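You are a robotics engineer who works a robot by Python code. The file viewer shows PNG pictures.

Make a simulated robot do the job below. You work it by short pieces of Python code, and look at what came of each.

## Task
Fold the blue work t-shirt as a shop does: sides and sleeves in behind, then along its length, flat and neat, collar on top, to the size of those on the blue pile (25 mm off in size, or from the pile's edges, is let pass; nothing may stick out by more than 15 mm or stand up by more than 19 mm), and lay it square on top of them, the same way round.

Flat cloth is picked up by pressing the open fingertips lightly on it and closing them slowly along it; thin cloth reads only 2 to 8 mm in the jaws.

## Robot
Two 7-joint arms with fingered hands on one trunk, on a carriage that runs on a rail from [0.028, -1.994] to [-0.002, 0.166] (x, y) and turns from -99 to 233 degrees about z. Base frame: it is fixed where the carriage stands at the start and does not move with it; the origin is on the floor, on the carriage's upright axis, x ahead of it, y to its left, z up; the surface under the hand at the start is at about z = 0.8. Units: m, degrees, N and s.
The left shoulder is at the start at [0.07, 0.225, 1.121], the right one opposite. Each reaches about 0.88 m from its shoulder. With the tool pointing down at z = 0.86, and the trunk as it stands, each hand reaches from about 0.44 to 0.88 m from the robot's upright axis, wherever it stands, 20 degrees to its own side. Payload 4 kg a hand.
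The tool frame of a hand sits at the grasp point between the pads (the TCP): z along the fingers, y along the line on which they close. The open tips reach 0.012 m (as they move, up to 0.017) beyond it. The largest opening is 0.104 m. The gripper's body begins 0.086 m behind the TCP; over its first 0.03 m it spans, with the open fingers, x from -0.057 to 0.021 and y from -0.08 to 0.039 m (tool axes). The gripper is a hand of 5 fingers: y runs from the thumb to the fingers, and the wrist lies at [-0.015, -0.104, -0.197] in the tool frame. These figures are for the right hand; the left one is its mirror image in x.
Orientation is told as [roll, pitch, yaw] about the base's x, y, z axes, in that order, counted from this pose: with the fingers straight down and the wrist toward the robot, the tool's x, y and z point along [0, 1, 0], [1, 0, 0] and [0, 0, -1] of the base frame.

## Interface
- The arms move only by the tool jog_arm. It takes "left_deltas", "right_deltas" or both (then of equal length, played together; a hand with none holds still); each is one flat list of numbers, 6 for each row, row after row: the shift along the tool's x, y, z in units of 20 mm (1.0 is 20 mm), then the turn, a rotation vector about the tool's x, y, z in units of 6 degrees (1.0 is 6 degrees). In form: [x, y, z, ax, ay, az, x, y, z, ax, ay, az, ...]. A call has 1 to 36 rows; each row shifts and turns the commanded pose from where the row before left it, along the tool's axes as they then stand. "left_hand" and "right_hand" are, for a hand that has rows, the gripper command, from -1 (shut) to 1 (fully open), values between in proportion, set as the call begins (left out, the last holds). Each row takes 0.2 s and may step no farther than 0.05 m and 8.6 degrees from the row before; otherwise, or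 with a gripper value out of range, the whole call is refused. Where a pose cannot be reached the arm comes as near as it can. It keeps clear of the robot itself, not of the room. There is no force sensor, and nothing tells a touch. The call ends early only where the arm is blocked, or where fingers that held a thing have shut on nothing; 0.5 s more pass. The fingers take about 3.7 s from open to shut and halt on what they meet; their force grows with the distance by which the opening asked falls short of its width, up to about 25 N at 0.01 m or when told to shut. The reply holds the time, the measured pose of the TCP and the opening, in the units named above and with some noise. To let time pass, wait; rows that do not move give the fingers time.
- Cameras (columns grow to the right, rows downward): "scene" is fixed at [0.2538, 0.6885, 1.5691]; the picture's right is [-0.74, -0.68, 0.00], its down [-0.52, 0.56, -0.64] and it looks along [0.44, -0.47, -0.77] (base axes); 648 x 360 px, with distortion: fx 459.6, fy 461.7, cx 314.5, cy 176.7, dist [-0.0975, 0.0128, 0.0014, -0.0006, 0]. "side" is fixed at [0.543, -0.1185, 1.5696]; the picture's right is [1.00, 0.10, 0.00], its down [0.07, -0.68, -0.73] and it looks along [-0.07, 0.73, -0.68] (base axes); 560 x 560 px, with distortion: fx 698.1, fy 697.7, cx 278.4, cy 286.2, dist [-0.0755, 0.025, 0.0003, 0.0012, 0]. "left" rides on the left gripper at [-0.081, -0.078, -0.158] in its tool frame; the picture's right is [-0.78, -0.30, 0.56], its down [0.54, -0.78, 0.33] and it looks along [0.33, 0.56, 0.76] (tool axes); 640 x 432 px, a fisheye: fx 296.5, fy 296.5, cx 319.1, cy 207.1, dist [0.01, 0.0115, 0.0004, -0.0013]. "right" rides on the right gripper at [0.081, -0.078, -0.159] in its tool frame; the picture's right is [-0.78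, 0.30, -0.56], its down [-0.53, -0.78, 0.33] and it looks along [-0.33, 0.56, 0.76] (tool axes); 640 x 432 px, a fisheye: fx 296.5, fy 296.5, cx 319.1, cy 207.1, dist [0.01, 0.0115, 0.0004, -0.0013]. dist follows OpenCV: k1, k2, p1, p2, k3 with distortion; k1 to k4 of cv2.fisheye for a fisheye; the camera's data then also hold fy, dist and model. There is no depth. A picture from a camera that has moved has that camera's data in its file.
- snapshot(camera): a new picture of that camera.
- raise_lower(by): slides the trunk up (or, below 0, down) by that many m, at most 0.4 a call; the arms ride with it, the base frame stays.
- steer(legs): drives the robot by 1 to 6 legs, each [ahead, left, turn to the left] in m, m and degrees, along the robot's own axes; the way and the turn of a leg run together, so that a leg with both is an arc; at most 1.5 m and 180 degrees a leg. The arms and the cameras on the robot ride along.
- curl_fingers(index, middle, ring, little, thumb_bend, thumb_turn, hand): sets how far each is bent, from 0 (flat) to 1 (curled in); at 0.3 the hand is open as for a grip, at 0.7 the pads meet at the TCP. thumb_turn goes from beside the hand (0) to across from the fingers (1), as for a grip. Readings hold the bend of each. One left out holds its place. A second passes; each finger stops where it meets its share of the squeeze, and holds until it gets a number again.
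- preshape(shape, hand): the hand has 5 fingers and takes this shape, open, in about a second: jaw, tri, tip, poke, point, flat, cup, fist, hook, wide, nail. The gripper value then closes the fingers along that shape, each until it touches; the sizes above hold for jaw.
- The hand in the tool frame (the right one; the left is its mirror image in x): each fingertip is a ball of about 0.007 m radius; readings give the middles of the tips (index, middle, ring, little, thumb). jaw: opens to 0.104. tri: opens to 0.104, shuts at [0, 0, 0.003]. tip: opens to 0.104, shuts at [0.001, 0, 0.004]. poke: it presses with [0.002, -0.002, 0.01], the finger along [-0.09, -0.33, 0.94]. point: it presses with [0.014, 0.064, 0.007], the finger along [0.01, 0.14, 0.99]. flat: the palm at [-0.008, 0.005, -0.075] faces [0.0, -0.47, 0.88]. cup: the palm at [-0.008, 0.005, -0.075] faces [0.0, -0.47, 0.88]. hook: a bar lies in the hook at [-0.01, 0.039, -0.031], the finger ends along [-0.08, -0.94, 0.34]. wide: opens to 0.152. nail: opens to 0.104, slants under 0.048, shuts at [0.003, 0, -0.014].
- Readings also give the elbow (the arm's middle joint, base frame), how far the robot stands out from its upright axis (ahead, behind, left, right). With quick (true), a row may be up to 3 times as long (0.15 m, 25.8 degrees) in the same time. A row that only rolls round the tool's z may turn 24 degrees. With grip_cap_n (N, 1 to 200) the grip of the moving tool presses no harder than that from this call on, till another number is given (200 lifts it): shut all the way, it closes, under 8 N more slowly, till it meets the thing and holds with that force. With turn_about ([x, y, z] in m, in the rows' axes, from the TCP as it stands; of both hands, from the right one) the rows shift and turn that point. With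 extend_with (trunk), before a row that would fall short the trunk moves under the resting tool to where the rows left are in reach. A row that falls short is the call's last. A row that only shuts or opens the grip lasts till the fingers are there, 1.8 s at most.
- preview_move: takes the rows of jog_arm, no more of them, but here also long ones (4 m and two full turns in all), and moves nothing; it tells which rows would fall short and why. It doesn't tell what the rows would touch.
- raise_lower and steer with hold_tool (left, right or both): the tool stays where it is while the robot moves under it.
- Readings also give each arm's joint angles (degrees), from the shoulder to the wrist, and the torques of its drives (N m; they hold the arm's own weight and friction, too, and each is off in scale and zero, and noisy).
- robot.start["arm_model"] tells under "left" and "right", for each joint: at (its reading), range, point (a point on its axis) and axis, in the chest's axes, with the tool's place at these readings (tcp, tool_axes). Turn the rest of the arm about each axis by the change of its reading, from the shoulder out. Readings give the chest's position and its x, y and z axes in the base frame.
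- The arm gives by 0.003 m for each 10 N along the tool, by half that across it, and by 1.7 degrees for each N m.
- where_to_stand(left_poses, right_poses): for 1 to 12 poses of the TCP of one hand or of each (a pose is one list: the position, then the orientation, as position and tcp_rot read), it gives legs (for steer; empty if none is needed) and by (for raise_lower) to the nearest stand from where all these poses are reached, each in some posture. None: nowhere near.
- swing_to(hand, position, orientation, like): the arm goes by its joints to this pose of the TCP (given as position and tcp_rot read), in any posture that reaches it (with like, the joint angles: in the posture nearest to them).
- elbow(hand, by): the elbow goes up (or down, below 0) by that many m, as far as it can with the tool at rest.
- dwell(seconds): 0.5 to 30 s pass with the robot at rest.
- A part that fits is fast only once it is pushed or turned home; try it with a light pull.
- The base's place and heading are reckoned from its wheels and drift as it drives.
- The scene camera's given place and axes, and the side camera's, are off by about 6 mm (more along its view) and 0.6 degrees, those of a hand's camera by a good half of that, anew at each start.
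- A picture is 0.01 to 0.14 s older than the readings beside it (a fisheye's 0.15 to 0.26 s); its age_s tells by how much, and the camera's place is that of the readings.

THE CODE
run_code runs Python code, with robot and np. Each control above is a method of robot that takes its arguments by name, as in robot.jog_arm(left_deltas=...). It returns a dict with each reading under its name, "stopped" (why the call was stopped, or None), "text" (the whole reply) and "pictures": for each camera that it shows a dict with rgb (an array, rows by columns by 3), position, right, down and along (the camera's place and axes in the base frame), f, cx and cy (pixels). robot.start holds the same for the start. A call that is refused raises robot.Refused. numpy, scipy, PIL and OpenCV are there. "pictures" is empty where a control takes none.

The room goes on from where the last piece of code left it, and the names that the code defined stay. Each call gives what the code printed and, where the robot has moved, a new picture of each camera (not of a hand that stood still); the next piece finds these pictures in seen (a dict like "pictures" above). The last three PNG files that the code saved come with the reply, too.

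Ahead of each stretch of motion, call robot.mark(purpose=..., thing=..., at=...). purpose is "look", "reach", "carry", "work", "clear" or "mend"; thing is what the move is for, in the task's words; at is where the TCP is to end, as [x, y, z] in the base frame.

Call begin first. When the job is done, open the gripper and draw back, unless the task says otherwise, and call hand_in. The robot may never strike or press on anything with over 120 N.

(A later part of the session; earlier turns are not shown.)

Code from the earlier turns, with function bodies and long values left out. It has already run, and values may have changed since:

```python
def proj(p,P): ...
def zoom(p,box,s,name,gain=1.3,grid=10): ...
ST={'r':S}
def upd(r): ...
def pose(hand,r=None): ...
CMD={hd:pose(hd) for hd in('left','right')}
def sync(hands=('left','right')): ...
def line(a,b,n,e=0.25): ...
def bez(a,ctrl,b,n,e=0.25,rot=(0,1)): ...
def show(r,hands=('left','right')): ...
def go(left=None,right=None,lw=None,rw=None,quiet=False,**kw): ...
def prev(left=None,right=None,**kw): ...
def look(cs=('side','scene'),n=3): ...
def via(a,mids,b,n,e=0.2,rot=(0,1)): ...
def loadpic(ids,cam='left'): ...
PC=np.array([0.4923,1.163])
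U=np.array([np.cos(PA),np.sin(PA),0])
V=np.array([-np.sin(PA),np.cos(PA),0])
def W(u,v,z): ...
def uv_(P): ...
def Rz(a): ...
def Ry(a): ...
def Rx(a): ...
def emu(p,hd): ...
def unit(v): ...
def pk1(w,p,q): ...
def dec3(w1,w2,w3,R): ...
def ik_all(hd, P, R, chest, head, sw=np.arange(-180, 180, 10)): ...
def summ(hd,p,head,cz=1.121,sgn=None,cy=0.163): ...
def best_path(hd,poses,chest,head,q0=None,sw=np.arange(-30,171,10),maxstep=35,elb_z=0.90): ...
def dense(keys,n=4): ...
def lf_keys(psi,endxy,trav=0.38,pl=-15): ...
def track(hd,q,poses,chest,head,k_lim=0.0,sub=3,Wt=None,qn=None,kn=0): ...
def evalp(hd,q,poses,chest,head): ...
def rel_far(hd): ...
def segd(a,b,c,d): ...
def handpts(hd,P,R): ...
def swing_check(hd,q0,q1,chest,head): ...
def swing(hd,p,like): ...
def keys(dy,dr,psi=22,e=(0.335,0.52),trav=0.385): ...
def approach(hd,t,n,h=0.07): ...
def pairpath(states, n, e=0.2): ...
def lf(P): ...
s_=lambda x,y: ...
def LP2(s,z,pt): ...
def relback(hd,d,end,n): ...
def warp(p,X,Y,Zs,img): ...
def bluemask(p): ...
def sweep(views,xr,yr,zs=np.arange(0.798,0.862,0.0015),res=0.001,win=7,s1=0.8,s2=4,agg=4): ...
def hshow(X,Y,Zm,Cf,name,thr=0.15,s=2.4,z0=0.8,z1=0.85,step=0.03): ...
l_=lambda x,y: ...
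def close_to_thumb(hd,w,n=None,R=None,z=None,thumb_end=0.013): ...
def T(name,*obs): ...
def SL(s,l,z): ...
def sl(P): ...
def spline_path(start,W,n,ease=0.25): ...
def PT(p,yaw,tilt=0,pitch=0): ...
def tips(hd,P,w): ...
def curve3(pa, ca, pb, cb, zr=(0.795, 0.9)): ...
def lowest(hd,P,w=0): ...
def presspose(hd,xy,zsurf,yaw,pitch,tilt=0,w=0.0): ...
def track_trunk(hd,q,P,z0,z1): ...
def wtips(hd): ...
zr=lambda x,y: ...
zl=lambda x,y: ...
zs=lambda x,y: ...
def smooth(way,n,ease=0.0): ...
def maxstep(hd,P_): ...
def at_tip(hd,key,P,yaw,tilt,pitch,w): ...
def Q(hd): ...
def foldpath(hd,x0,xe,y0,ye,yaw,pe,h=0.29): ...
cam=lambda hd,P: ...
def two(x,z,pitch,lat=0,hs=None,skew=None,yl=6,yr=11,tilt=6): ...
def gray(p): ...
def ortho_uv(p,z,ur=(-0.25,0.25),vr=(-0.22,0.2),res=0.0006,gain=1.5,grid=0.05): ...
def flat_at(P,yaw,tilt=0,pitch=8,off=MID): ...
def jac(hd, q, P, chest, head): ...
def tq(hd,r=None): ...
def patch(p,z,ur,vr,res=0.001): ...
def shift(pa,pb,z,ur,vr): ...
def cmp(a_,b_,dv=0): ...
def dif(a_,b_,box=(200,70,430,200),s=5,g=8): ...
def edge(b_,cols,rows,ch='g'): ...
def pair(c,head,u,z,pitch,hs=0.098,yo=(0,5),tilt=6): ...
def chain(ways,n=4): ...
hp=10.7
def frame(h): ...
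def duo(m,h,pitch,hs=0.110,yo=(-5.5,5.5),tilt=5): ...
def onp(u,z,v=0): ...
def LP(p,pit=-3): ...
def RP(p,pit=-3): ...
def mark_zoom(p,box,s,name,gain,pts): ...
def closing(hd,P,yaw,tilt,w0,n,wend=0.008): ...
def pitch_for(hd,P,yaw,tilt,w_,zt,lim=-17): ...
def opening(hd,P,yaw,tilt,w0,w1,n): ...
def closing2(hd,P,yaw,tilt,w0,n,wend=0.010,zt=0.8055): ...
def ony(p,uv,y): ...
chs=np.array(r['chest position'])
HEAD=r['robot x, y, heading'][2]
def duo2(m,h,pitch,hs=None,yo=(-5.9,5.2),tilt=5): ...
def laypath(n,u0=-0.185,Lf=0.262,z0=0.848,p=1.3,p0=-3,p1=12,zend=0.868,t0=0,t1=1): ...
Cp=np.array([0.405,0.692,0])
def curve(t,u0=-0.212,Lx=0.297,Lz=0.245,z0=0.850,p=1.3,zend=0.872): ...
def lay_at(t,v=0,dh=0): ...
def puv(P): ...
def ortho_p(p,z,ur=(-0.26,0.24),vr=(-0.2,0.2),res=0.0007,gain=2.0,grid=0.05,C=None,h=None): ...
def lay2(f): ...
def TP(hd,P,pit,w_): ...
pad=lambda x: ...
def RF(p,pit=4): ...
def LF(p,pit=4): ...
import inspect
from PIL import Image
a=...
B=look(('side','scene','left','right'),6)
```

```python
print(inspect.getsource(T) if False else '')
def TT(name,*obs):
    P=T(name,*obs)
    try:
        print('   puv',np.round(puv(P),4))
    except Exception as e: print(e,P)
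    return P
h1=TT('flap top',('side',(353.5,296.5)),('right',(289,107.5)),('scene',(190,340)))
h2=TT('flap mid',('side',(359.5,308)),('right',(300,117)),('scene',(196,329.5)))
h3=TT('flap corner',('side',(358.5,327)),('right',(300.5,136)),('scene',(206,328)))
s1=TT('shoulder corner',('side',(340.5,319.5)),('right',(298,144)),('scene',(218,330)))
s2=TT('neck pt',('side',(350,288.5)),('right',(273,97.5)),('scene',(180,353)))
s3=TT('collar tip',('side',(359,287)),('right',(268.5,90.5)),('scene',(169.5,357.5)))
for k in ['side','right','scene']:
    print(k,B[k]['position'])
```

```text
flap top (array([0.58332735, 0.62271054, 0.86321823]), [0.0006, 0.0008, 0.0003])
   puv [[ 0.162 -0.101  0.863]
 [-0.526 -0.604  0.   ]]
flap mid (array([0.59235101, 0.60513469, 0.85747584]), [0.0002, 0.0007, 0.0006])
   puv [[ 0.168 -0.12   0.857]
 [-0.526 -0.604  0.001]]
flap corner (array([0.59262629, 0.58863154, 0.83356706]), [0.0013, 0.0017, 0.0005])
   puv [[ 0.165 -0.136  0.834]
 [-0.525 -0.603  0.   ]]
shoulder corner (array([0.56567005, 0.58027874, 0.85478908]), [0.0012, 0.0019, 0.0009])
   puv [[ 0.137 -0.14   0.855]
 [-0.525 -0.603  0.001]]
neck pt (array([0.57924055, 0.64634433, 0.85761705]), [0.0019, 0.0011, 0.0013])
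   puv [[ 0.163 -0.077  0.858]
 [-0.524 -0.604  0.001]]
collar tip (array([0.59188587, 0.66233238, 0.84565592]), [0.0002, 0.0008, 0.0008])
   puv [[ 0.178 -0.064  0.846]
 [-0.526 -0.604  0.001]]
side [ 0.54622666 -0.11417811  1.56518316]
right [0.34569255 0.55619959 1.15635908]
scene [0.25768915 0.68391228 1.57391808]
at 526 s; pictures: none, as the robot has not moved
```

```python
print(tips('left',PT(np.array([0,0,0.]),0,0,0),0.104))
print(pose('left') if callable(pose) else pose)
print(CMD.keys())
am=robot.start['arm_model']['left']
print([ (j['range']) for j in am['joints']] if 'joints' in am else am)
qL=Q('left'); print(qL)
# push path
def pushposes(tilt,pitch=0,n=12,dy=0):
    out=[]
    for s in np.linspace(0,1,n):
        h=8.2+2.2*s
        c=np.array([0.405,0.692])*(1-s)+np.array([0.4923,1.163])*s
        u=np.array([np.cos(np.radians(h)),np.sin(np.radians(h))]); v=np.array([-u[1],u[0]])
        p=c-0.054*u-0.150*v
        out.append(PT(np.array([p[0],p[1],0.812]),h+dy,tilt,pitch))
    return out
cur=CMD['left']
for head in [30.6,20,12,0,-10]:
  for cz in [1.2,1.12]:
    for tilt in [20,30,40,50]:
        ps=pushposes(tilt)
        pre=line(cur,ps[0],8)
        ch=np.array([chs[0],chs[1],cz])
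        m,e,qs,el=evalp('left',qL,list(pre)+ps,ch,head)
        m2,e2,qs2,el2=evalp('left',qs[7],ps,ch,head)
        print(head,cz,tilt,'margin %.1f err %.4f'%(m2,e2),np.round(qs2[0]),np.round(qs2[-1]))
```

```text
{'idx': array([ 0.059, -0.006, -0.004]), 'mid': array([ 0.059,  0.011, -0.004]), 'ring': array([0.06 , 0.028, 0.   ]), 'lit': array([0.061, 0.043, 0.013]), 'thumb': array([-0.061,  0.   , -0.003])}
(array([0.339 , 0.8736, 0.9848]), array([[-0.10953676,  0.98596489, -0.12599577],
       [ 0.99262811,  0.10188956, -0.06563506],
       [-0.05187621, -0.13225639, -0.98985711]]))
dict_keys(['left', 'right'])
{'at': [-49.04, 73.83, 94.97, 112.9, 92.41, -98.49, 6.82], 'range': [[-66.0, 170.0], [-23.0, 147.0], [-147.0, 147.0], [2.0, 144.0], [-164.0, 164.0], [-115.0, 115.0], [-172.0, 172.0]], 'point': [[0.07, 0.155, 0.0], [0.07, 0.225, 0.0], [0.0485, 0.323, -0.0186], [0.0118, 0.5571, -0.0482], [0.0843, 0.5649, 0.0264], [0.2355, 0.5392, 0.1807], [0.2686, 0.5392, 0.1368]], 'axis': [[0.0, -1.0, 0.0], [0.6555, 0.0, -0.7552], [0.2104, -0.9604, 0.1826], [0.7159, 0.0241, -0.6978], [-0.6951, 0.1181, -0.7091], [-0.0953, -0.9929, -0.0719], [-0.6021, 0.0, 0.7984]], 'slides': [False, False, False, False, False, False, False], 'tcp': [0.34, 0.5242, -0.0165], 'tool_axes': [[0.0006, 1.0, 0.0004], [1.0, -0.0006, 0.0003], [0.0003, 0.0004, -1.0]]}
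[ 83.6  55.6 -79.6  60.3  97.7 -66.2 -22. ]
30.6 1.2 20 margin 0.0 err 1.7895 [ 66.  39. -98. 114.  20. -75.  61.] [-66.   6. -39.   2. -15.  -2.  97.]
30.6 1.2 30 margin 0.0 err 1.1360 [  66.   34. -102.  112.   15.  -84.   60.] [ 170.  147.   96.    2.  164. -115. -172.]
30.6 1.2 40 margin 0.0 err 1.3745 [  66.   28. -105.  110.   11.  -93.   59.] [ 170.  -23.  147.    2.  164. -115. -172.]
30.6 1.2 50 margin 0.0 err 0.4236 [  66.   23. -109.  107.    7. -101.   56.] [  85.    8. -147.   18.   66.    2.   89.]
30.6 1.12 20 margin 0.0 err 0.5188 [ 76.  41. -97. 121.  31. -80.  60.] [-66. 147. -65.  35. -51. -72. -61.]
30.6 1.12 30 margin 25.6 err 0.0368 [  77.   35. -101.  120.   26.  -89.   59.] [  81.   29. -112.   23.   99.  -26.  -28.]
30.6 1.12 40 margin 16.9 err 0.0150 [  77.   30. -104.  118.   22.  -98.   58.] [  78.   23. -103.   13.   87.  -24.  -31.]
30.6 1.12 50 margin 9.1 err 0.0001 [  77.   24. -108.  116.   17. -106.   56.] [  77.   21. -107.   14.   62.  -21.  -10.]
20 1.2 20 margin 0.0 err 1.1520 [ 62.  52. -96. 121.  17. -77.  66.] [  79.  -23.  -44.    2.  147.  -66. -157.]
20 1.2 30 margin 27.2 err 0.1184 [ 62.  47. -99. 120.  12. -88.  64.] [ 70.  26. -82.   2. 115. -28. -72.]
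20 1.2 40 margin 17.5 err 0.0002 [  61.   41. -102.  118.    8.  -97.   61.] [  68.   34. -102.   13.   89.  -16.  -30.]
20 1.2 50 margin 9.2 err 0.0000 [  61.   36. -105.  114.    4. -106.   58.] [  69.   37. -107.   25.   36.  -18.   21.]
20 1.12 20 margin 32.5 err 0.0197 [ 73.  55. -95. 129.  28. -83.  63.] [ 76.  37. -81.   7. 105. -41. -56.]
20 1.12 30 margin 21.7 err 0.0000 [ 73.  49. -98. 128.  23. -93.  62.] [ 77.  44. -92.  26.  89. -31. -34.]
20 1.12 40 margin 12.0 err 0.0000 [  72.   43. -101.  126.   19. -103.   60.] [  79.   47. -102.   38.   63.  -26.   -6.]
20 1.12 50 margin 3.5 err 0.0000 [  72.   38. -104.  124.   14. -112.   57.] [  79.   48. -106.   44.   37.  -29.   17.]
12 1.2 20 margin 22.9 err 0.6845 [ 60.  63. -97. 127.  15. -77.  71.] [  70.   11.  -61.    2.  141.  -55. -118.]
12 1.2 30 margin 26.0 err 0.0000 [ 59.  57. -99. 126.  11. -89.  69.] [ 67.  51. -97.  23. 106. -21. -41.]
12 1.2 40 margin 15.4 err 0.0000 [  58.   51. -101.  123.    7. -100.   65.] [  70.   54. -108.   35.   61.  -16.    7.]
12 1.2 50 margin 6.4 err 0.0000 [  57.   45. -103.  119.    3. -109.   62.] [  67.   54. -104.   40.   24.  -23.   34.]
12 1.12 20 margin 32.3 err 0.0000 [ 70.  67. -95. 135.  27. -83.  66.] [ 74.  55. -85.  24. 104. -38. -46.]
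12 1.12 30 margin 20.3 err 0.0000 [ 70.  60. -96. 134.  22. -95.  65.] [ 76.  61. -94.  40.  83. -29. -23.]
12 1.12 40 margin 9.5 err 0.0000 [  68.   54.  -99.  132.   17. -105.   62.] [ 77.  63. -99.  49.  56. -27.   1.]
12 1.12 50 margin 0.3 err 0.0000 [  67.   48. -101.  129.   11. -115.   58.] [  76.   63. -102.   54.   31.  -31.   21.]
0 1.2 20 margin 26.1 err 0.0000 [  62.   78. -106.  133.   10.  -75.   82.] [ 57.  66. -91.  20. 138. -29. -63.]
0 1.2 30 margin 26.2 err 0.0000 [  59.   72. -104.  132.    8.  -89.   78.] [  64.   72. -105.   38.  110.  -14.  -33.]
0 1.2 40 margin 14.2 err 0.0000 [  56.   65. -103.  130.    6. -101.   74.] [  65.   73. -109.   46.   46.  -14.   26.]
0 1.2 50 margin 3.9 err 0.0000 [  53.   58. -103.  126.    3. -111.   70.] [  60.   73. -103.   50.   15.  -23.   49.]
0 1.12 20 margin 35.0 err 0.0000 [ 64.  85. -94. 142.  23. -80.  72.] [ 65.  77. -84.  38. 109. -34. -43.]
0 1.12 30 margin 20.9 err 0.0000 [ 61.  78. -92. 142.  18. -94.  69.] [ 64.  81. -86.  50.  84. -27. -21.]
0 1.12 40 margin 8.3 err 0.0000 [  58.   70.  -92.  140.   13. -107.   66.] [ 63.  82. -88.  57.  53. -26.   5.]
0 1.12 50 margin 0.0 err 0.0134 [  55.   63.  -93.  137.    7. -115.   61.] [ 62.  82. -89.  62.  27. -30.  26.]
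-10 1.2 20 margin 0.0 err 0.0248 [  75.   92. -127.  137.    4.  -73.   89.] [ 45.  79. -99.  24. 164. -27. -76.]
-10 1.2 30 margin 27.9 err 0.0001 [  61.   84. -114.  137.    5.  -87.   87.] [ 29.  84. -76.  41. 129. -11. -48.]
-10 1.2 40 margin 14.9 err 0.0000 [  57.   76. -112.  135.    5. -100.   84.] [  58.   85. -113.   49.   29.   -8.   54.]
-10 1.2 50 margin 3.8 err 0.0000 [  58.   68. -115.  131.    6. -111.   82.] [  61.   84. -117.   53.    5.  -21.   74.]
-10 1.12 20 margin 29.1 err 0.0247 [ 59. 102. -96. 144.  18. -74.  78.] [ 51.  91. -87.  40. 135. -29. -54.]
-10 1.12 30 margin 25.2 err 0.0247 [ 54.  93. -93. 144.  15. -90.  77.] [ 32.  94. -72.  52. 108. -17. -29.]
-10 1.12 40 margin 10.6 err 0.0111 [  49.   84.  -90.  144.   12. -104.   73.] [ 38.  95. -79.  60.  55. -16.  18.]
-10 1.12 50 margin 0.0 err 0.0103 [  43.   76.  -87.  143.    7. -115.   67.] [ 42.  95. -83.  65.  22. -24.  44.]
at 526 s; pictures: none, as the robot has not moved
```

```python
robot.mark(purpose='reach',thing='hem corner of the blue work t-shirt',at=[0.56,0.62,0.90])
r=upd(robot.steer(legs=[[0,0,-22.6]])); sync()
show(r)
chs=np.array(r['chest position']) if 'chest position' in r else None
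print([k for k in r.keys()])
print(chs)
```

```text
t 527.5 stopped None base [0.0002, 0.1648, 7.5] chest [-0.0018, 0.1612, 1.1996]
  left [0.5917 0.6801 0.9847] [-3.1, 8.2, -17.4] err mm [0. 0. 0.] w 0.0496 elbow [0.209, 0.689, 1.18] q [83.7, 55.2, -79.6, 59.6, 97.8, -66.9, -22.3]
  right [0.5195 0.3073 0.9849] [3.2, 8.3, -5.0] err mm [0. 0. 0.] w 0.0502 elbow [0.435, -0.03, 1.168] q [84.3, 7.4, -84.5, 92.7, 55.5, -95.5, 95.9]
['stopped', 'text', 'time', 'left_position', 'left_tcp_rot', 'left_grip_width', 'left_shape', 'left_bend', 'left_fingertips', 'left_joint angles', 'left_joint torques', 'left_elbow', 'right_position', 'right_tcp_rot', 'right_grip_width', 'right_shape', 'right_bend', 'right_fingertips', 'right_joint angles', 'right_joint torques', 'right_elbow', 'trunk travel left (down, up)', 'robot x, y, heading', 'stands out', 'chest position', 'chest axes', 'pictures']
[-0.0018  0.1612  1.1996]
at 528 s; pictures: scene, right, left, side
```

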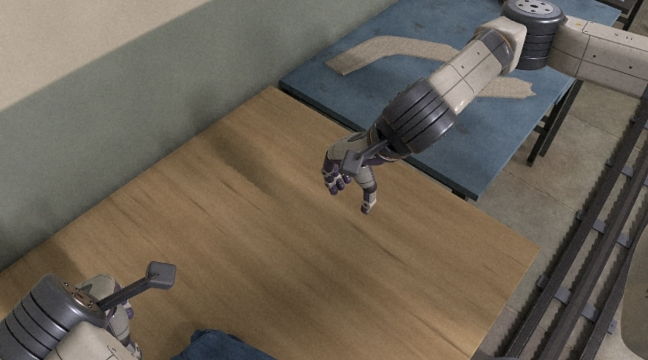

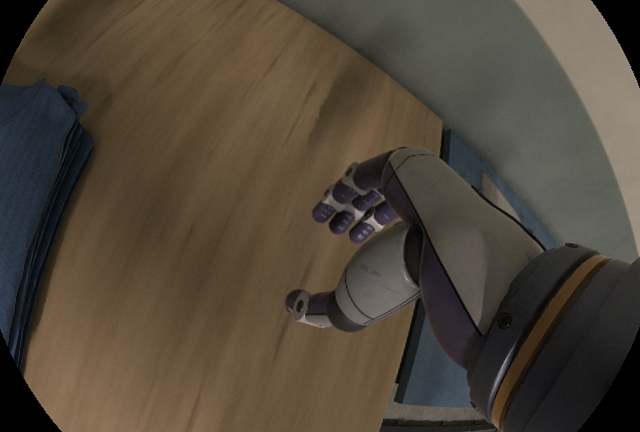

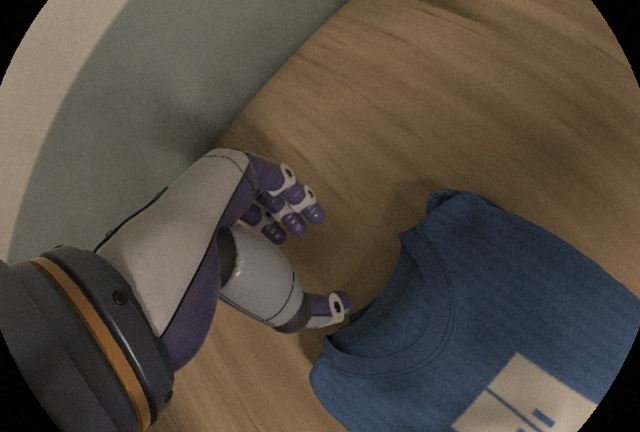

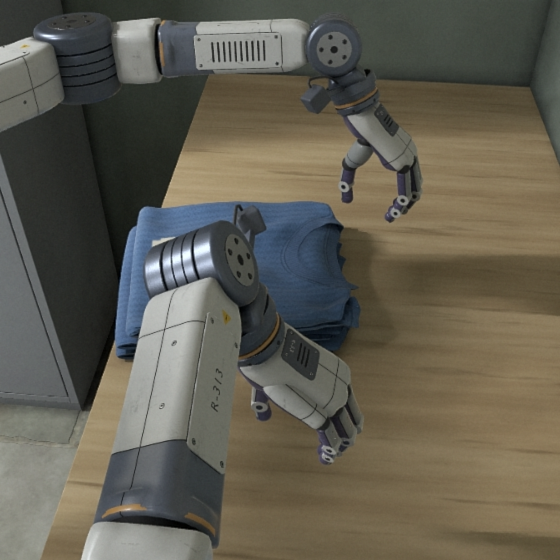

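```python
HEAD=7.5
B=look(('side','scene','left','right'),4)
wt=wtips('left'); print(wt)
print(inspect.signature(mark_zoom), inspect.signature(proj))
tp=np.array(list(wt.values())) if isinstance(wt,dict) else np.array(wt)
import cv2
def markz(p,pts,box,s,name,gain=1.6):
    x0,y0,x1,y1=box
    im=np.clip(p['rgb'][y0:y1,x0:x1].astype(float)*gain,0,255).astype(np.uint8)
    im=cv2.resize(im,None,fx=s,fy=s,interpolation=cv2.INTER_CUBIC)
    for P in pts:
        uv=np.array(proj(p,np.array(P))).ravel()
        cv2.circle(im,(int((uv[0]-x0+0.5)*s),int((uv[1]-y0+0.5)*s)),3,(255,0,0),-1)
    Image.fromarray(im).save(name)
markz(B['side'],tp,(320,160,440,340),6,'z1.png')
markz(B['left'],[h1,h2,h3,s1,s2,s3],(380,160,540,280),7,'z2.png',2.0)
zoom(B['right'],(0,60,130,220),7,'z3.png',gain=2.2)
```

```text
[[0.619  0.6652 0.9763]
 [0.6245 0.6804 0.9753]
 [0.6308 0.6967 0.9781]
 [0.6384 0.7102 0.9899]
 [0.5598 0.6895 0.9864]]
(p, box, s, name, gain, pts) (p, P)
at 528 s; pictures: z1.png, z2.png, z3.png
```

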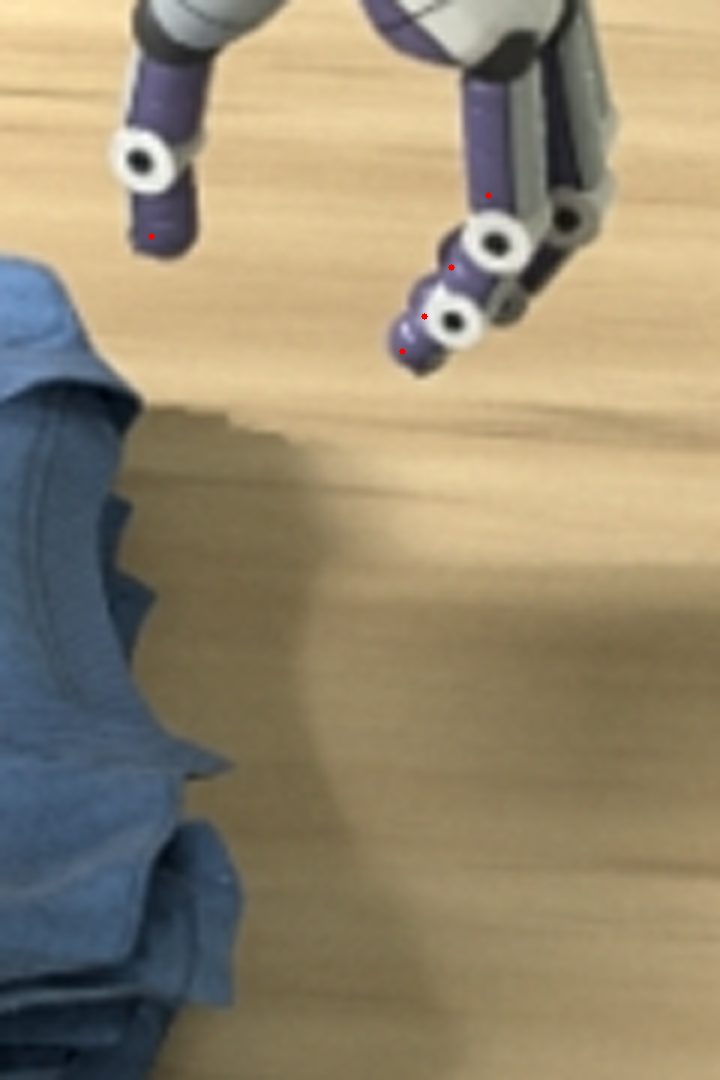

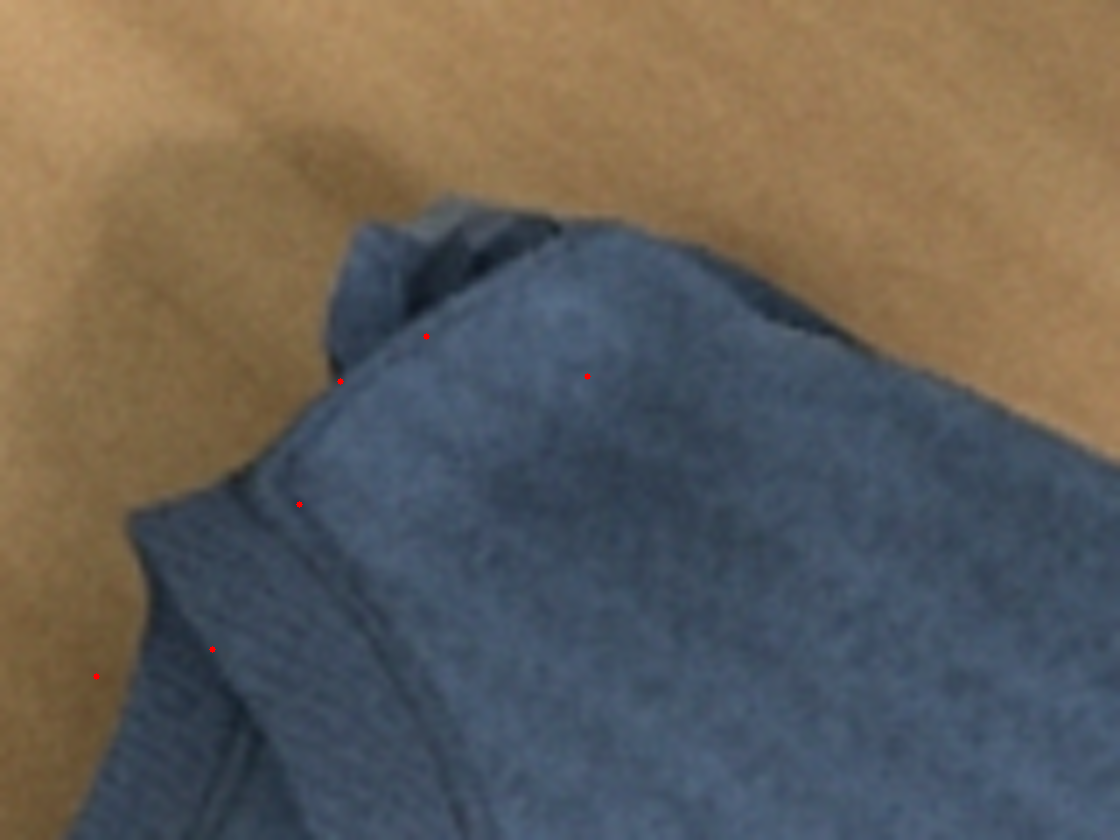

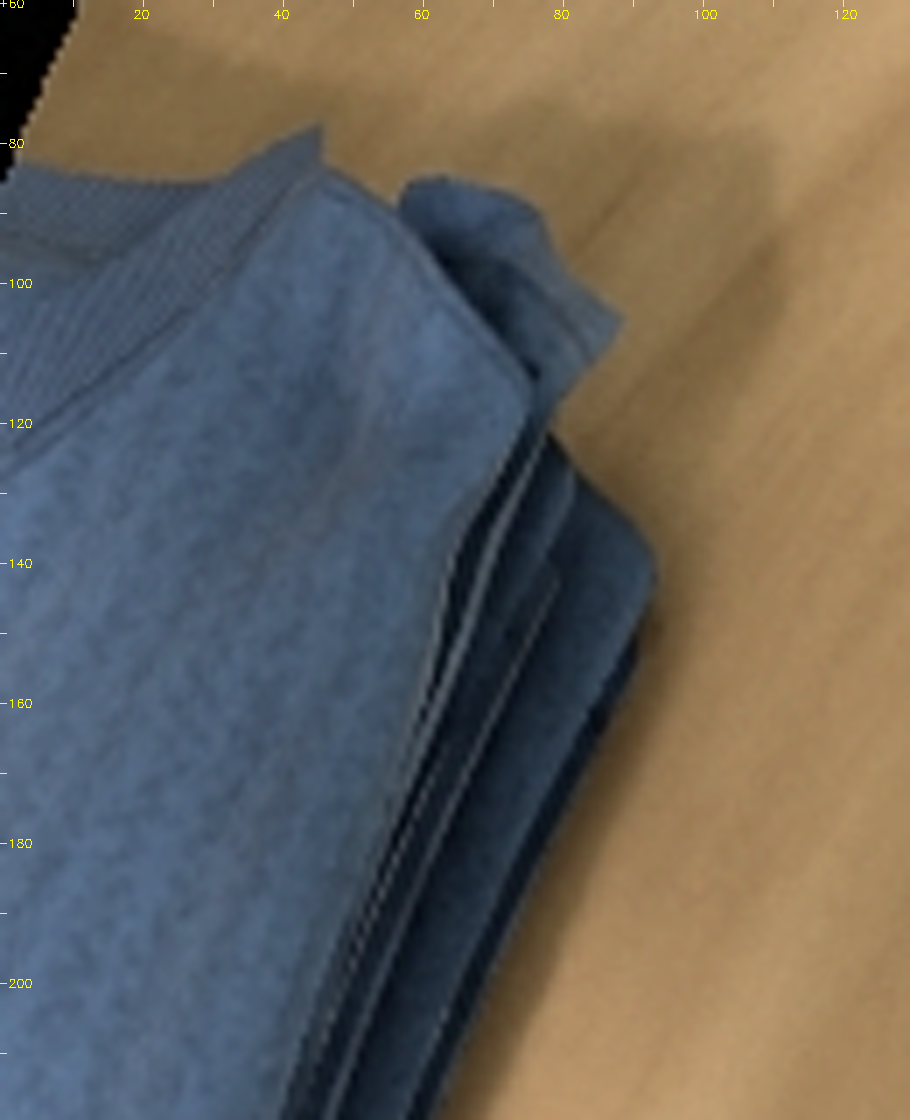

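```python
for k in ['left','right']:
    p=B[k]; s=robot.snapshot(camera=k)['pictures'][k]
    print(k,{kk:np.round(p[kk],4) for kk in ['position','right','down','along']})
    print('  raw',{kk:np.round(s[kk],4) for kk in ['position','right','down','along']})
    print([np.round(np.array(proj(p,P)).ravel(),1) for P in [h1,h2,h3,s1,s2,s3]])
def Lp(x,y): return (380+x/7-0.5,160+y/7-0.5)
def Rp(x,y): return (0+x/7-0.5,60+y/7-0.5)
def Sp(x,y): return (320+x/6-0.5,160+y/6-0.5)
for nm,obs in [('collar tip',[('side',Sp(232,766)),('left',Lp(128,515)),('right',Rp(322,124))]),
               ('flap corner',[('side',Sp(233,1003)),('left',Lp(448,197)),('right',Rp(622,320))]),
               ('flap mid',[('side',Sp(241,895)),('left',Lp(362,226)),('right',Rp(540,205))]),
               ('neck',[('side',Sp(184,778)),('left',Lp(245,470)),('right',Rp(325,168))]),
               ('sh corner',[('side',Sp(135,958)),('left',Lp(612,220)),('right',Rp(535,392))])]:
    P=T(nm,*obs); print('   ',np.round(puv(P[0])[:3] if isinstance(P,tuple) else puv(P),4))
    P=T(nm+' L+R',*obs[1:]);P=T(nm+' S+L',*obs[:2]);P=T(nm+' S+R',obs[0],obs[2])
```

```text
left {'position': array([0.5184, 0.6314, 1.1573]), 'right': array([-0.5942, -0.6599, -0.4599]), 'down': array([-0.6303,  0.7372, -0.2435]), 'along': array([ 0.4996,  0.1452, -0.854 ])}
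  raw {'position': array([0.5182, 0.6278, 1.1573]), 'right': array([-0.5904, -0.6581, -0.4673]), 'down': array([-0.6279,  0.7383, -0.2465]), 'along': array([ 0.5071,  0.1479, -0.8491])}
[array([422.2, 231.6, 653. , 245.2]), array([428.2, 214. , 653.1, 245.2]), array([440.5, 207.6, 652.8, 245.3]), array([463.4, 213.3, 652.9, 245.3]), array([409.9, 252.3, 652.9, 245. ]), array([393.3, 256.2, 653.1, 245.2])]
right {'position': array([0.4723, 0.3857, 1.1565]), 'right': array([ 0.2979, -0.8322,  0.4677]), 'down': array([-0.8619, -0.4451, -0.2431]), 'along': array([ 0.4105, -0.3307, -0.8498])}
  raw {'position': array([0.4729, 0.384 , 1.1567]), 'right': array([ 0.2939, -0.8356,  0.4642]), 'down': array([-0.8627, -0.441 , -0.2477]), 'along': array([ 0.4117, -0.3276, -0.8504])}
[array([ 44.8,  88.9, 226.9, 426.4]), array([ 61.1,  91.6, 227. , 426.6]), array([ 75.7, 108.1, 226.8, 426.3]), array([ 62.4, 119.7, 226.8, 426.3]), array([ 31.1,  87. , 227. , 426.2]), array([ 32.7,  80.2, 226.9, 426.6])]
collar tip (array([0.59528943, 0.63845318, 0.86470664]), [0.0063, 0.0056, 0.0045])
    [[ 0.177 -0.088  0.865]]
collar tip L+R (array([0.60148501, 0.64129256, 0.85477773]), [0.0019, 0.0019])
collar tip S+L (array([0.59418293, 0.63947458, 0.86848918]), [0.0053, 0.0053])
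collar tip S+R (array([0.58749028, 0.6168454 , 0.88540325]), [0.0013, 0.0013])
flap corner (array([0.59635986, 0.57068185, 0.85146541]), [0.0049, 0.0043, 0.0042])
    [[ 0.166 -0.155  0.851]]
flap corner L+R (array([0.60130966, 0.5711904 , 0.84257811]), [0.0013, 0.0013])
flap corner S+L (array([0.59562395, 0.57259649, 0.85395034]), [0.0039, 0.0039])
flap corner S+R (array([0.59045471, 0.55716337, 0.86750607]), [0.0008, 0.0008])
flap mid (array([0.59721782, 0.5854702 , 0.87237446]), [0.0059, 0.0047, 0.0049])
    [[ 0.169 -0.14   0.872]]
flap mid L+R (array([0.60315965, 0.5865142 , 0.86270306]), [0.001, 0.001])
flap mid S+L (array([0.59597557, 0.58756678, 0.87528857]), [0.0045, 0.0045])
flap mid S+R (array([0.58998953, 0.5675975 , 0.8918307 ]), [0.001, 0.001])
neck (array([0.58413031, 0.62238912, 0.8749485 ]), [0.007, 0.0059, 0.0043])
    [[ 0.163 -0.102  0.875]]
neck L+R (array([0.5902795 , 0.62472259, 0.8658806 ]), [0.0017, 0.0017])
neck S+L (array([0.58289614, 0.623682  , 0.87808084]), [0.0059, 0.0059])
neck S+R (array([0.57598527, 0.59876307, 0.89821847]), [0.0006, 0.0006])
sh corner (array([0.5714791 , 0.56261   , 0.87200103]), [0.0043, 0.0035, 0.0037])
    [[ 0.14  -0.158  0.872]]
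sh corner L+R (array([0.57498595, 0.56265832, 0.86491491]), [0.001, 0.001])
sh corner S+L (array([0.57092476, 0.56434413, 0.87432023]), [0.0032, 0.0032])
sh corner S+R (array([0.56684498, 0.54986999, 0.88722346]), [0.0008, 0.0008])
at 528 s; pictures: none, as the robot has not moved
```

```python
wr=np.array(wtips('right')); print(wr)
markz(B['side'],wr,(230,370,380,480),7,'z1.png')
markz(B['scene'],wr,(300,130,400,230),9,'z2.png')
markz(B['scene'],list(tp)+[h1[0] if isinstance(h1,tuple) else h1],(60,250,260,360),6,'z3.png')
print(h1)
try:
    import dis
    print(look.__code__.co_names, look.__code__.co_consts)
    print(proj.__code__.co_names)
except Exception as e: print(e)
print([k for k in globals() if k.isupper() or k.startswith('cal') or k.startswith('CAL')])
```

```text
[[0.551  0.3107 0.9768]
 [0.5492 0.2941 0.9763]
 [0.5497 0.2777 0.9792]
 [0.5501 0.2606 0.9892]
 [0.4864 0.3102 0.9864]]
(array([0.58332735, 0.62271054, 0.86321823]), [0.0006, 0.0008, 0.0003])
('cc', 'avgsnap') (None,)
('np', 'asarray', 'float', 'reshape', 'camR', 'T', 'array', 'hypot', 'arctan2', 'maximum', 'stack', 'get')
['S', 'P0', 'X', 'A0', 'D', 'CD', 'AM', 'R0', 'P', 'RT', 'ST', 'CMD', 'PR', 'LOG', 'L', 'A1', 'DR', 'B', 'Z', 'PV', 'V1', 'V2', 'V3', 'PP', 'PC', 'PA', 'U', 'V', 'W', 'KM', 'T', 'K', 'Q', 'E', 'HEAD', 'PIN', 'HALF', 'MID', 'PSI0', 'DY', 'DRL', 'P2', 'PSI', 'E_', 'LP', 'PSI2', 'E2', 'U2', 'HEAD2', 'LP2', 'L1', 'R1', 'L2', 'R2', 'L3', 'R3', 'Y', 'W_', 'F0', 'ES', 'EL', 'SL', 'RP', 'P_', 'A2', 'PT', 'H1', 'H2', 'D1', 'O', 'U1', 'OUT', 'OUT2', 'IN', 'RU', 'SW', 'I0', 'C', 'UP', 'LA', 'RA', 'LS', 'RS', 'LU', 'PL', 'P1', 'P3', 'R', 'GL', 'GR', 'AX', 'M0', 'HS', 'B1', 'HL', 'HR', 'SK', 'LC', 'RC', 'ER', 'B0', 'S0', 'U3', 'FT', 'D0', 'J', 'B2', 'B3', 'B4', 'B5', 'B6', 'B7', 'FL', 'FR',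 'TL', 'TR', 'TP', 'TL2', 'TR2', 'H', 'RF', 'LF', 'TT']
at 528 s; pictures: z1.png, z2.png, z3.png
```

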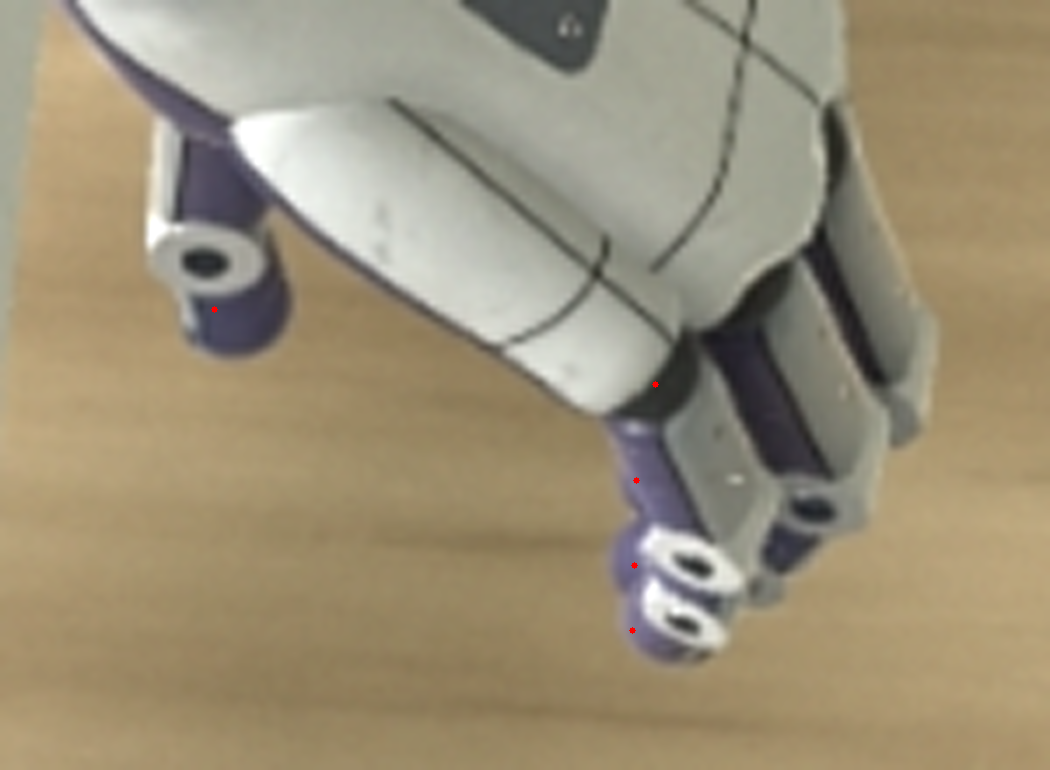

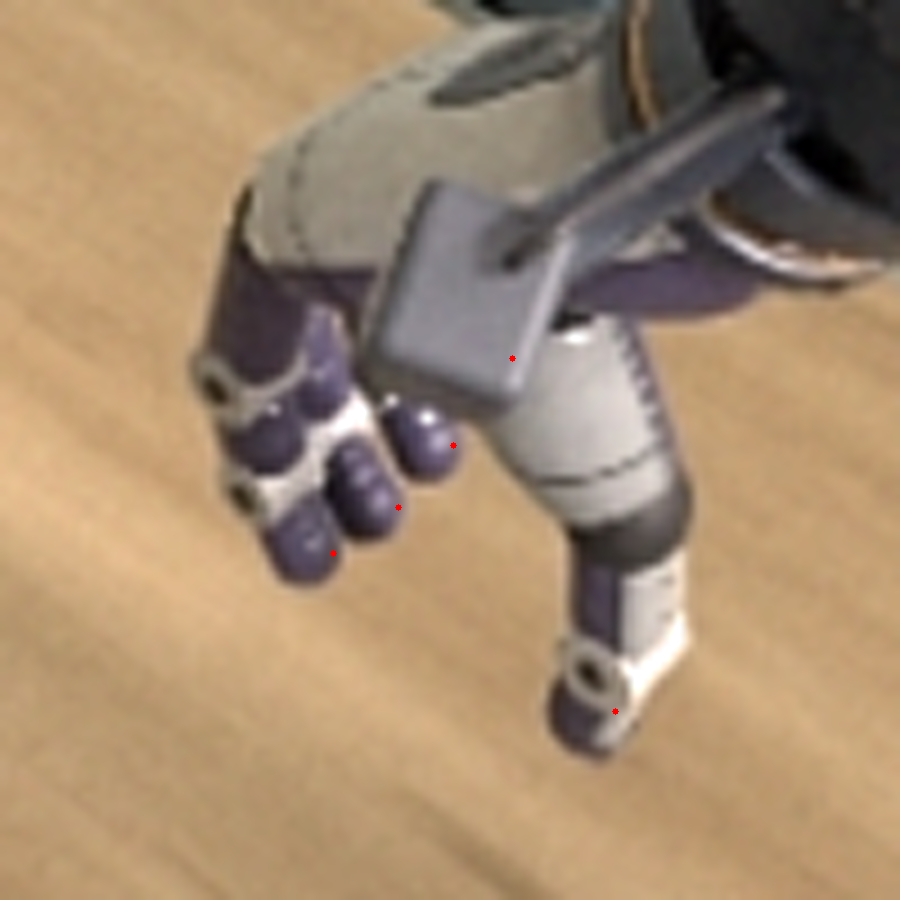

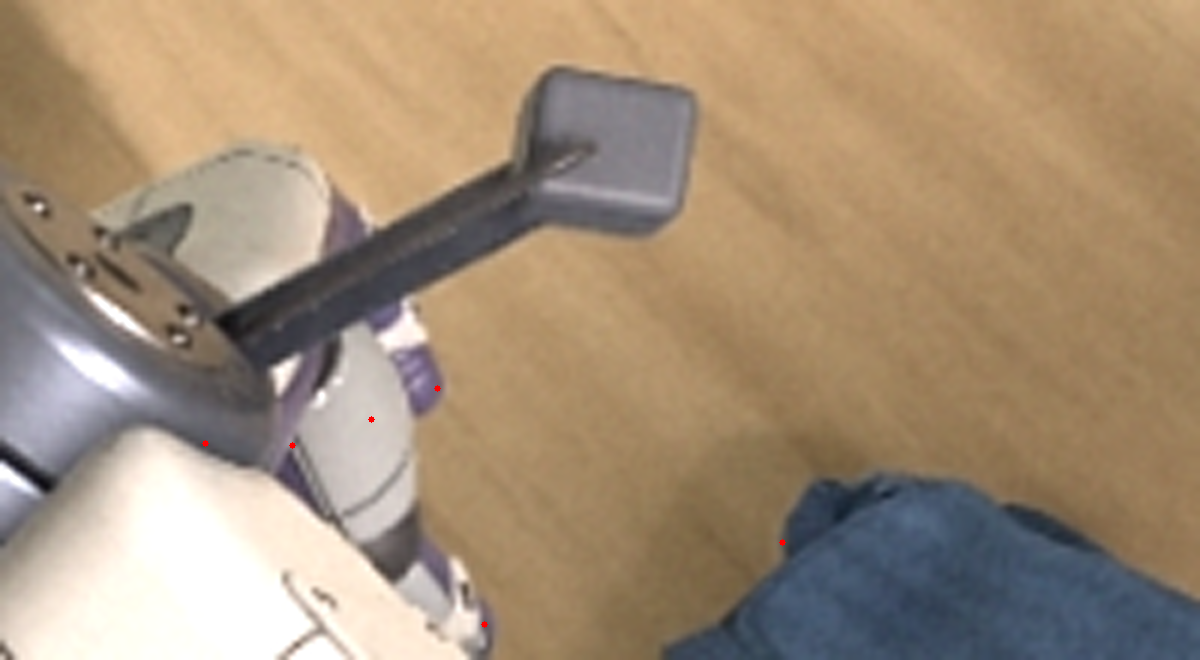

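```python
YW,PI_=-9,21
def tuckpose(u,v,z):
    P=np.array(onp(u,z,v),float)+np.array([-0.003,-0.001,0])
    return at_tip('left','mid',P,YW,0,PI_,0.104)
p_hi=tuckpose(0.200,-0.130,0.915)
p_st=tuckpose(0.195,-0.133,0.8455)
Lp_=bez(CMD['left'],[p_hi[0]+np.array([0,0,0.04])],p_st,11,rot=(0,0.75))
Rrest=PT(np.array([0.47,-0.06,1.02]),-5,0,5)
Rp_=line(CMD['right'],Rrest,11)
print(maxstep('left',Lp_),maxstep('right',Rp_))
print(prev(Lp_,Rp_))
for P in Lp_[-5:]:
    t=tips('left',P,0.104); print({k:np.round(puv(v_),3).tolist() for k,v_ in t.items() if k in('idx','mid','lit','thumb')})
print(evalp('left',Q('left'),Lp_,chs,HEAD)[:2],evalp('right',Q('right'),Rp_,chs,HEAD)[:2])
```

```text
(np.float64(0.01825639588436477), np.float64(2.265721311695224)) (np.float64(0.04166735313254697), np.float64(0.5144559446734912))
every row is in reach
{'idx': [[0.192, -0.143, 0.9]], 'mid': [[0.198, -0.127, 0.9]], 'lit': [[0.216, -0.1, 0.915]], 'thumb': [[0.088, -0.098, 0.941]]}
{'idx': [[0.189, -0.146, 0.881]], 'mid': [[0.195, -0.13, 0.881]], 'lit': [[0.213, -0.103, 0.896]], 'thumb': [[0.086, -0.103, 0.925]]}
{'idx': [[0.187, -0.148, 0.863]], 'mid': [[0.193, -0.132, 0.863]], 'lit': [[0.211, -0.105, 0.878]], 'thumb': [[0.084, -0.105, 0.907]]}
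{'idx': [[0.186, -0.149, 0.851]], 'mid': [[0.192, -0.133, 0.851]], 'lit': [[0.21, -0.106, 0.866]], 'thumb': [[0.083, -0.106, 0.895]]}
{'idx': [[0.186, -0.149, 0.846]], 'mid': [[0.192, -0.133, 0.846]], 'lit': [[0.21, -0.106, 0.861]], 'thumb': [[0.083, -0.106, 0.89]]}
(np.float64(46.94599015787806), np.float64(5.949752147947235e-13)) (np.float64(17.195900095257002), np.float64(9.346907170135095e-13))
at 528 s; pictures: scene, side
```

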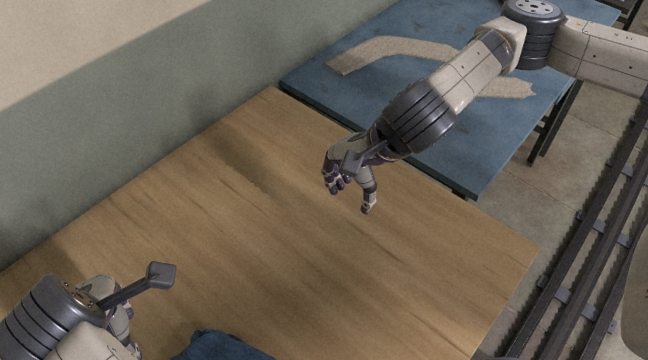

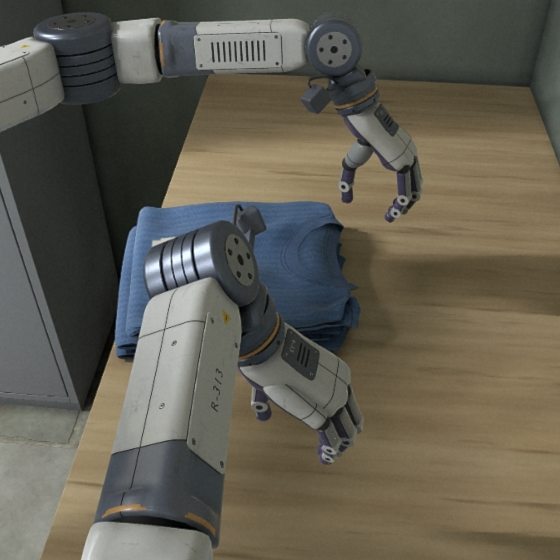

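```python
robot.mark(purpose='reach',thing='hem corner of the blue work t-shirt',at=[float(x) for x in p_st[0]])
r=go(left=Lp_,right=Rp_,lw=0.104)
B=look(('side','scene','left'),4)
tp=np.array(wtips('left')); print([np.round(puv(x),4).tolist() for x in tp])
markz(B['side'],tp,(290,250,410,370),8,'z1.png',1.8)
markz(B['left'],[h1[0],h2[0],h3[0],s1[0],s2[0],s3[0]],(240,150,440,330),5,'z2.png',2.0)
```

```text
t 530.2 stopped None base [0.0002, 0.1648, 7.5] chest [-0.0028, 0.1629, 1.1994]
  left [0.5627 0.5949 0.8705] [-0.2, 20.8, -9.2] err mm [-0.9  0.9  0.1] w 0.0971 elbow [0.228, 0.673, 1.151] q [77.9, 50.6, -89.2, 72.1, 83.9, -63.4, 5.7]
  right [ 0.4695 -0.0587  1.0214] [-0.3, 4.9, -5.2] err mm [-0.5  1.3  1.4] w 0.0502 elbow [0.25, -0.355, 1.192] q [84.2, 74.2, -77.6, 135.7, 62.9, -87.0, 73.4]
[[[0.185, -0.148, 0.847]], [[0.191, -0.133, 0.846]], [[0.198, -0.118, 0.85]], [[0.208, -0.104, 0.868]], [[0.085, -0.106, 0.891]]]
at 534 s; pictures: scene, right, left, side, z1.png, z2.png
```

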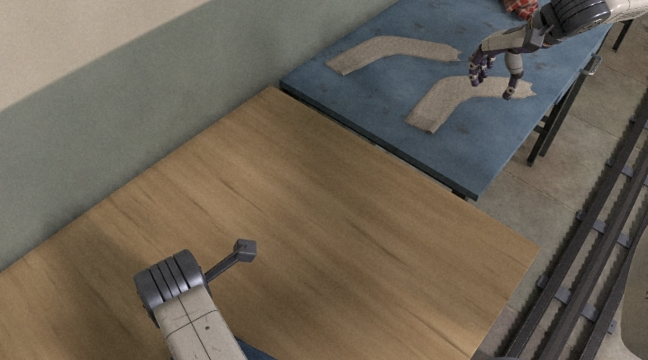

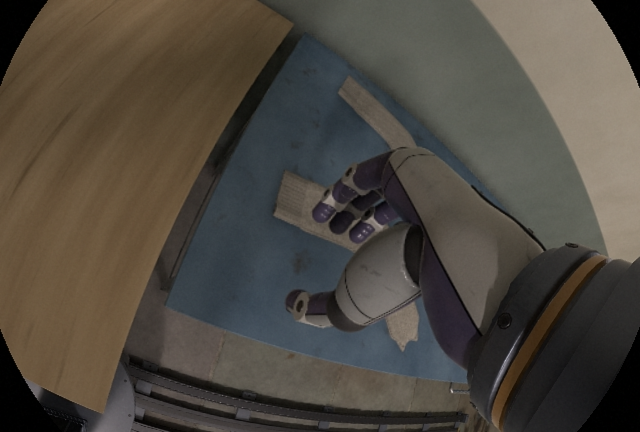

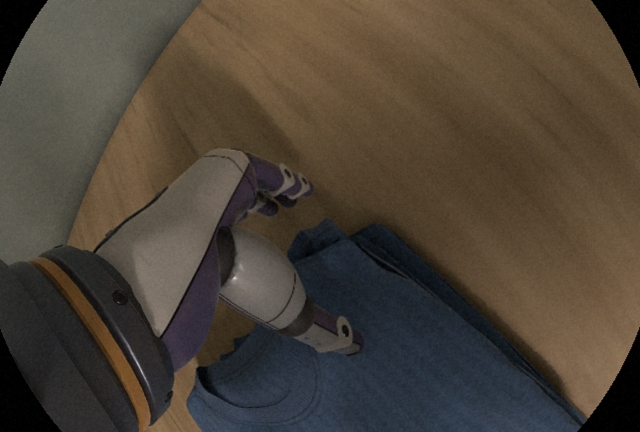

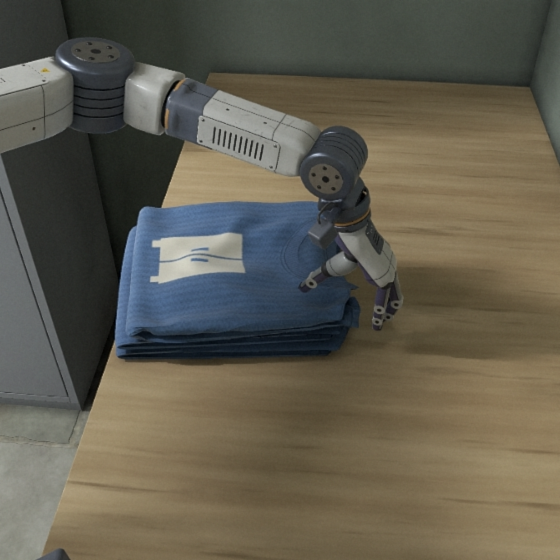

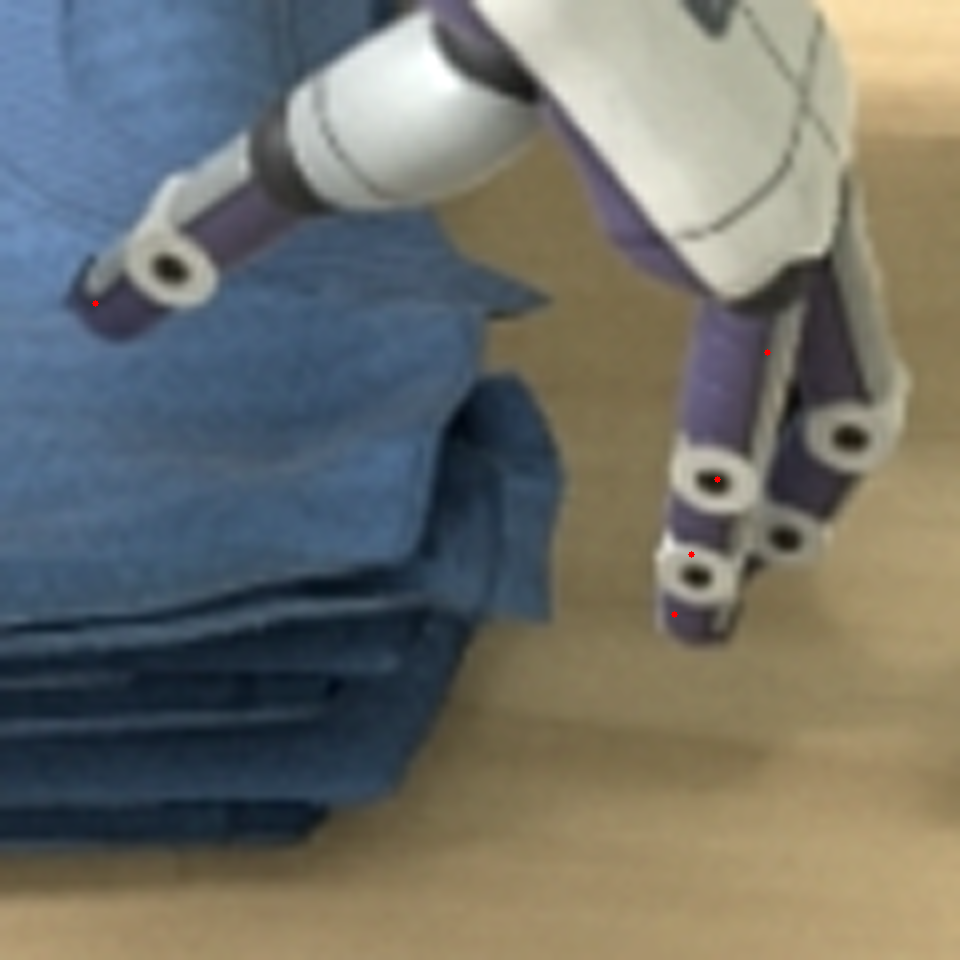

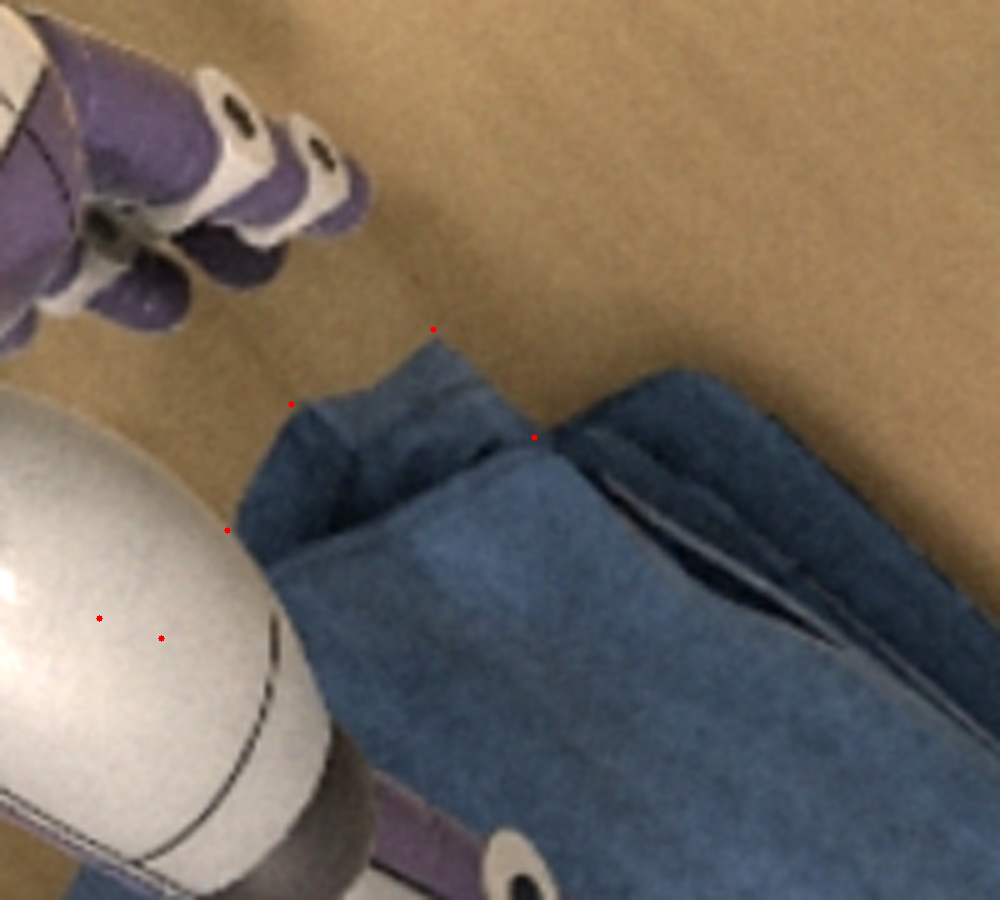

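```python
Bpre=B
p_e1=tuckpose(0.160,-0.122,0.8445)
robot.mark(purpose='work',thing='hem corner of the blue work t-shirt',at=[float(x) for x in p_e1[0]])
r=go(left=line(CMD['left'],p_e1,6))
B=look(('side','left'),4)
tp=np.array(wtips('left')); print([np.round(puv(x),4).tolist() for x in tp])
markz(B['side'],tp,(290,250,410,370),8,'z1.png',1.8)
markz(B['left'],[h1[0],h2[0],h3[0],s1[0],s2[0],s3[0]],(240,130,440,310),5,'z2.png',2.0)
```

```text
t 536.4 stopped None base [0.0003, 0.1648, 7.5] chest [-0.0027, 0.1629, 1.1994]
  left [0.5274 0.5993 0.8696] [-0.2, 20.7, -9.2] err mm [0.2 1.  0.2] w 0.0971 elbow [0.197, 0.693, 1.154] q [76.9, 56.9, -89.0, 81.1, 82.0, -62.9, 8.8]
[[[0.151, -0.137, 0.846]], [[0.157, -0.122, 0.845]], [[0.164, -0.107, 0.849]], [[0.174, -0.093, 0.867]], [[0.051, -0.095, 0.89]]]
at 539 s; pictures: scene, left, side, z1.png, z2.png
```

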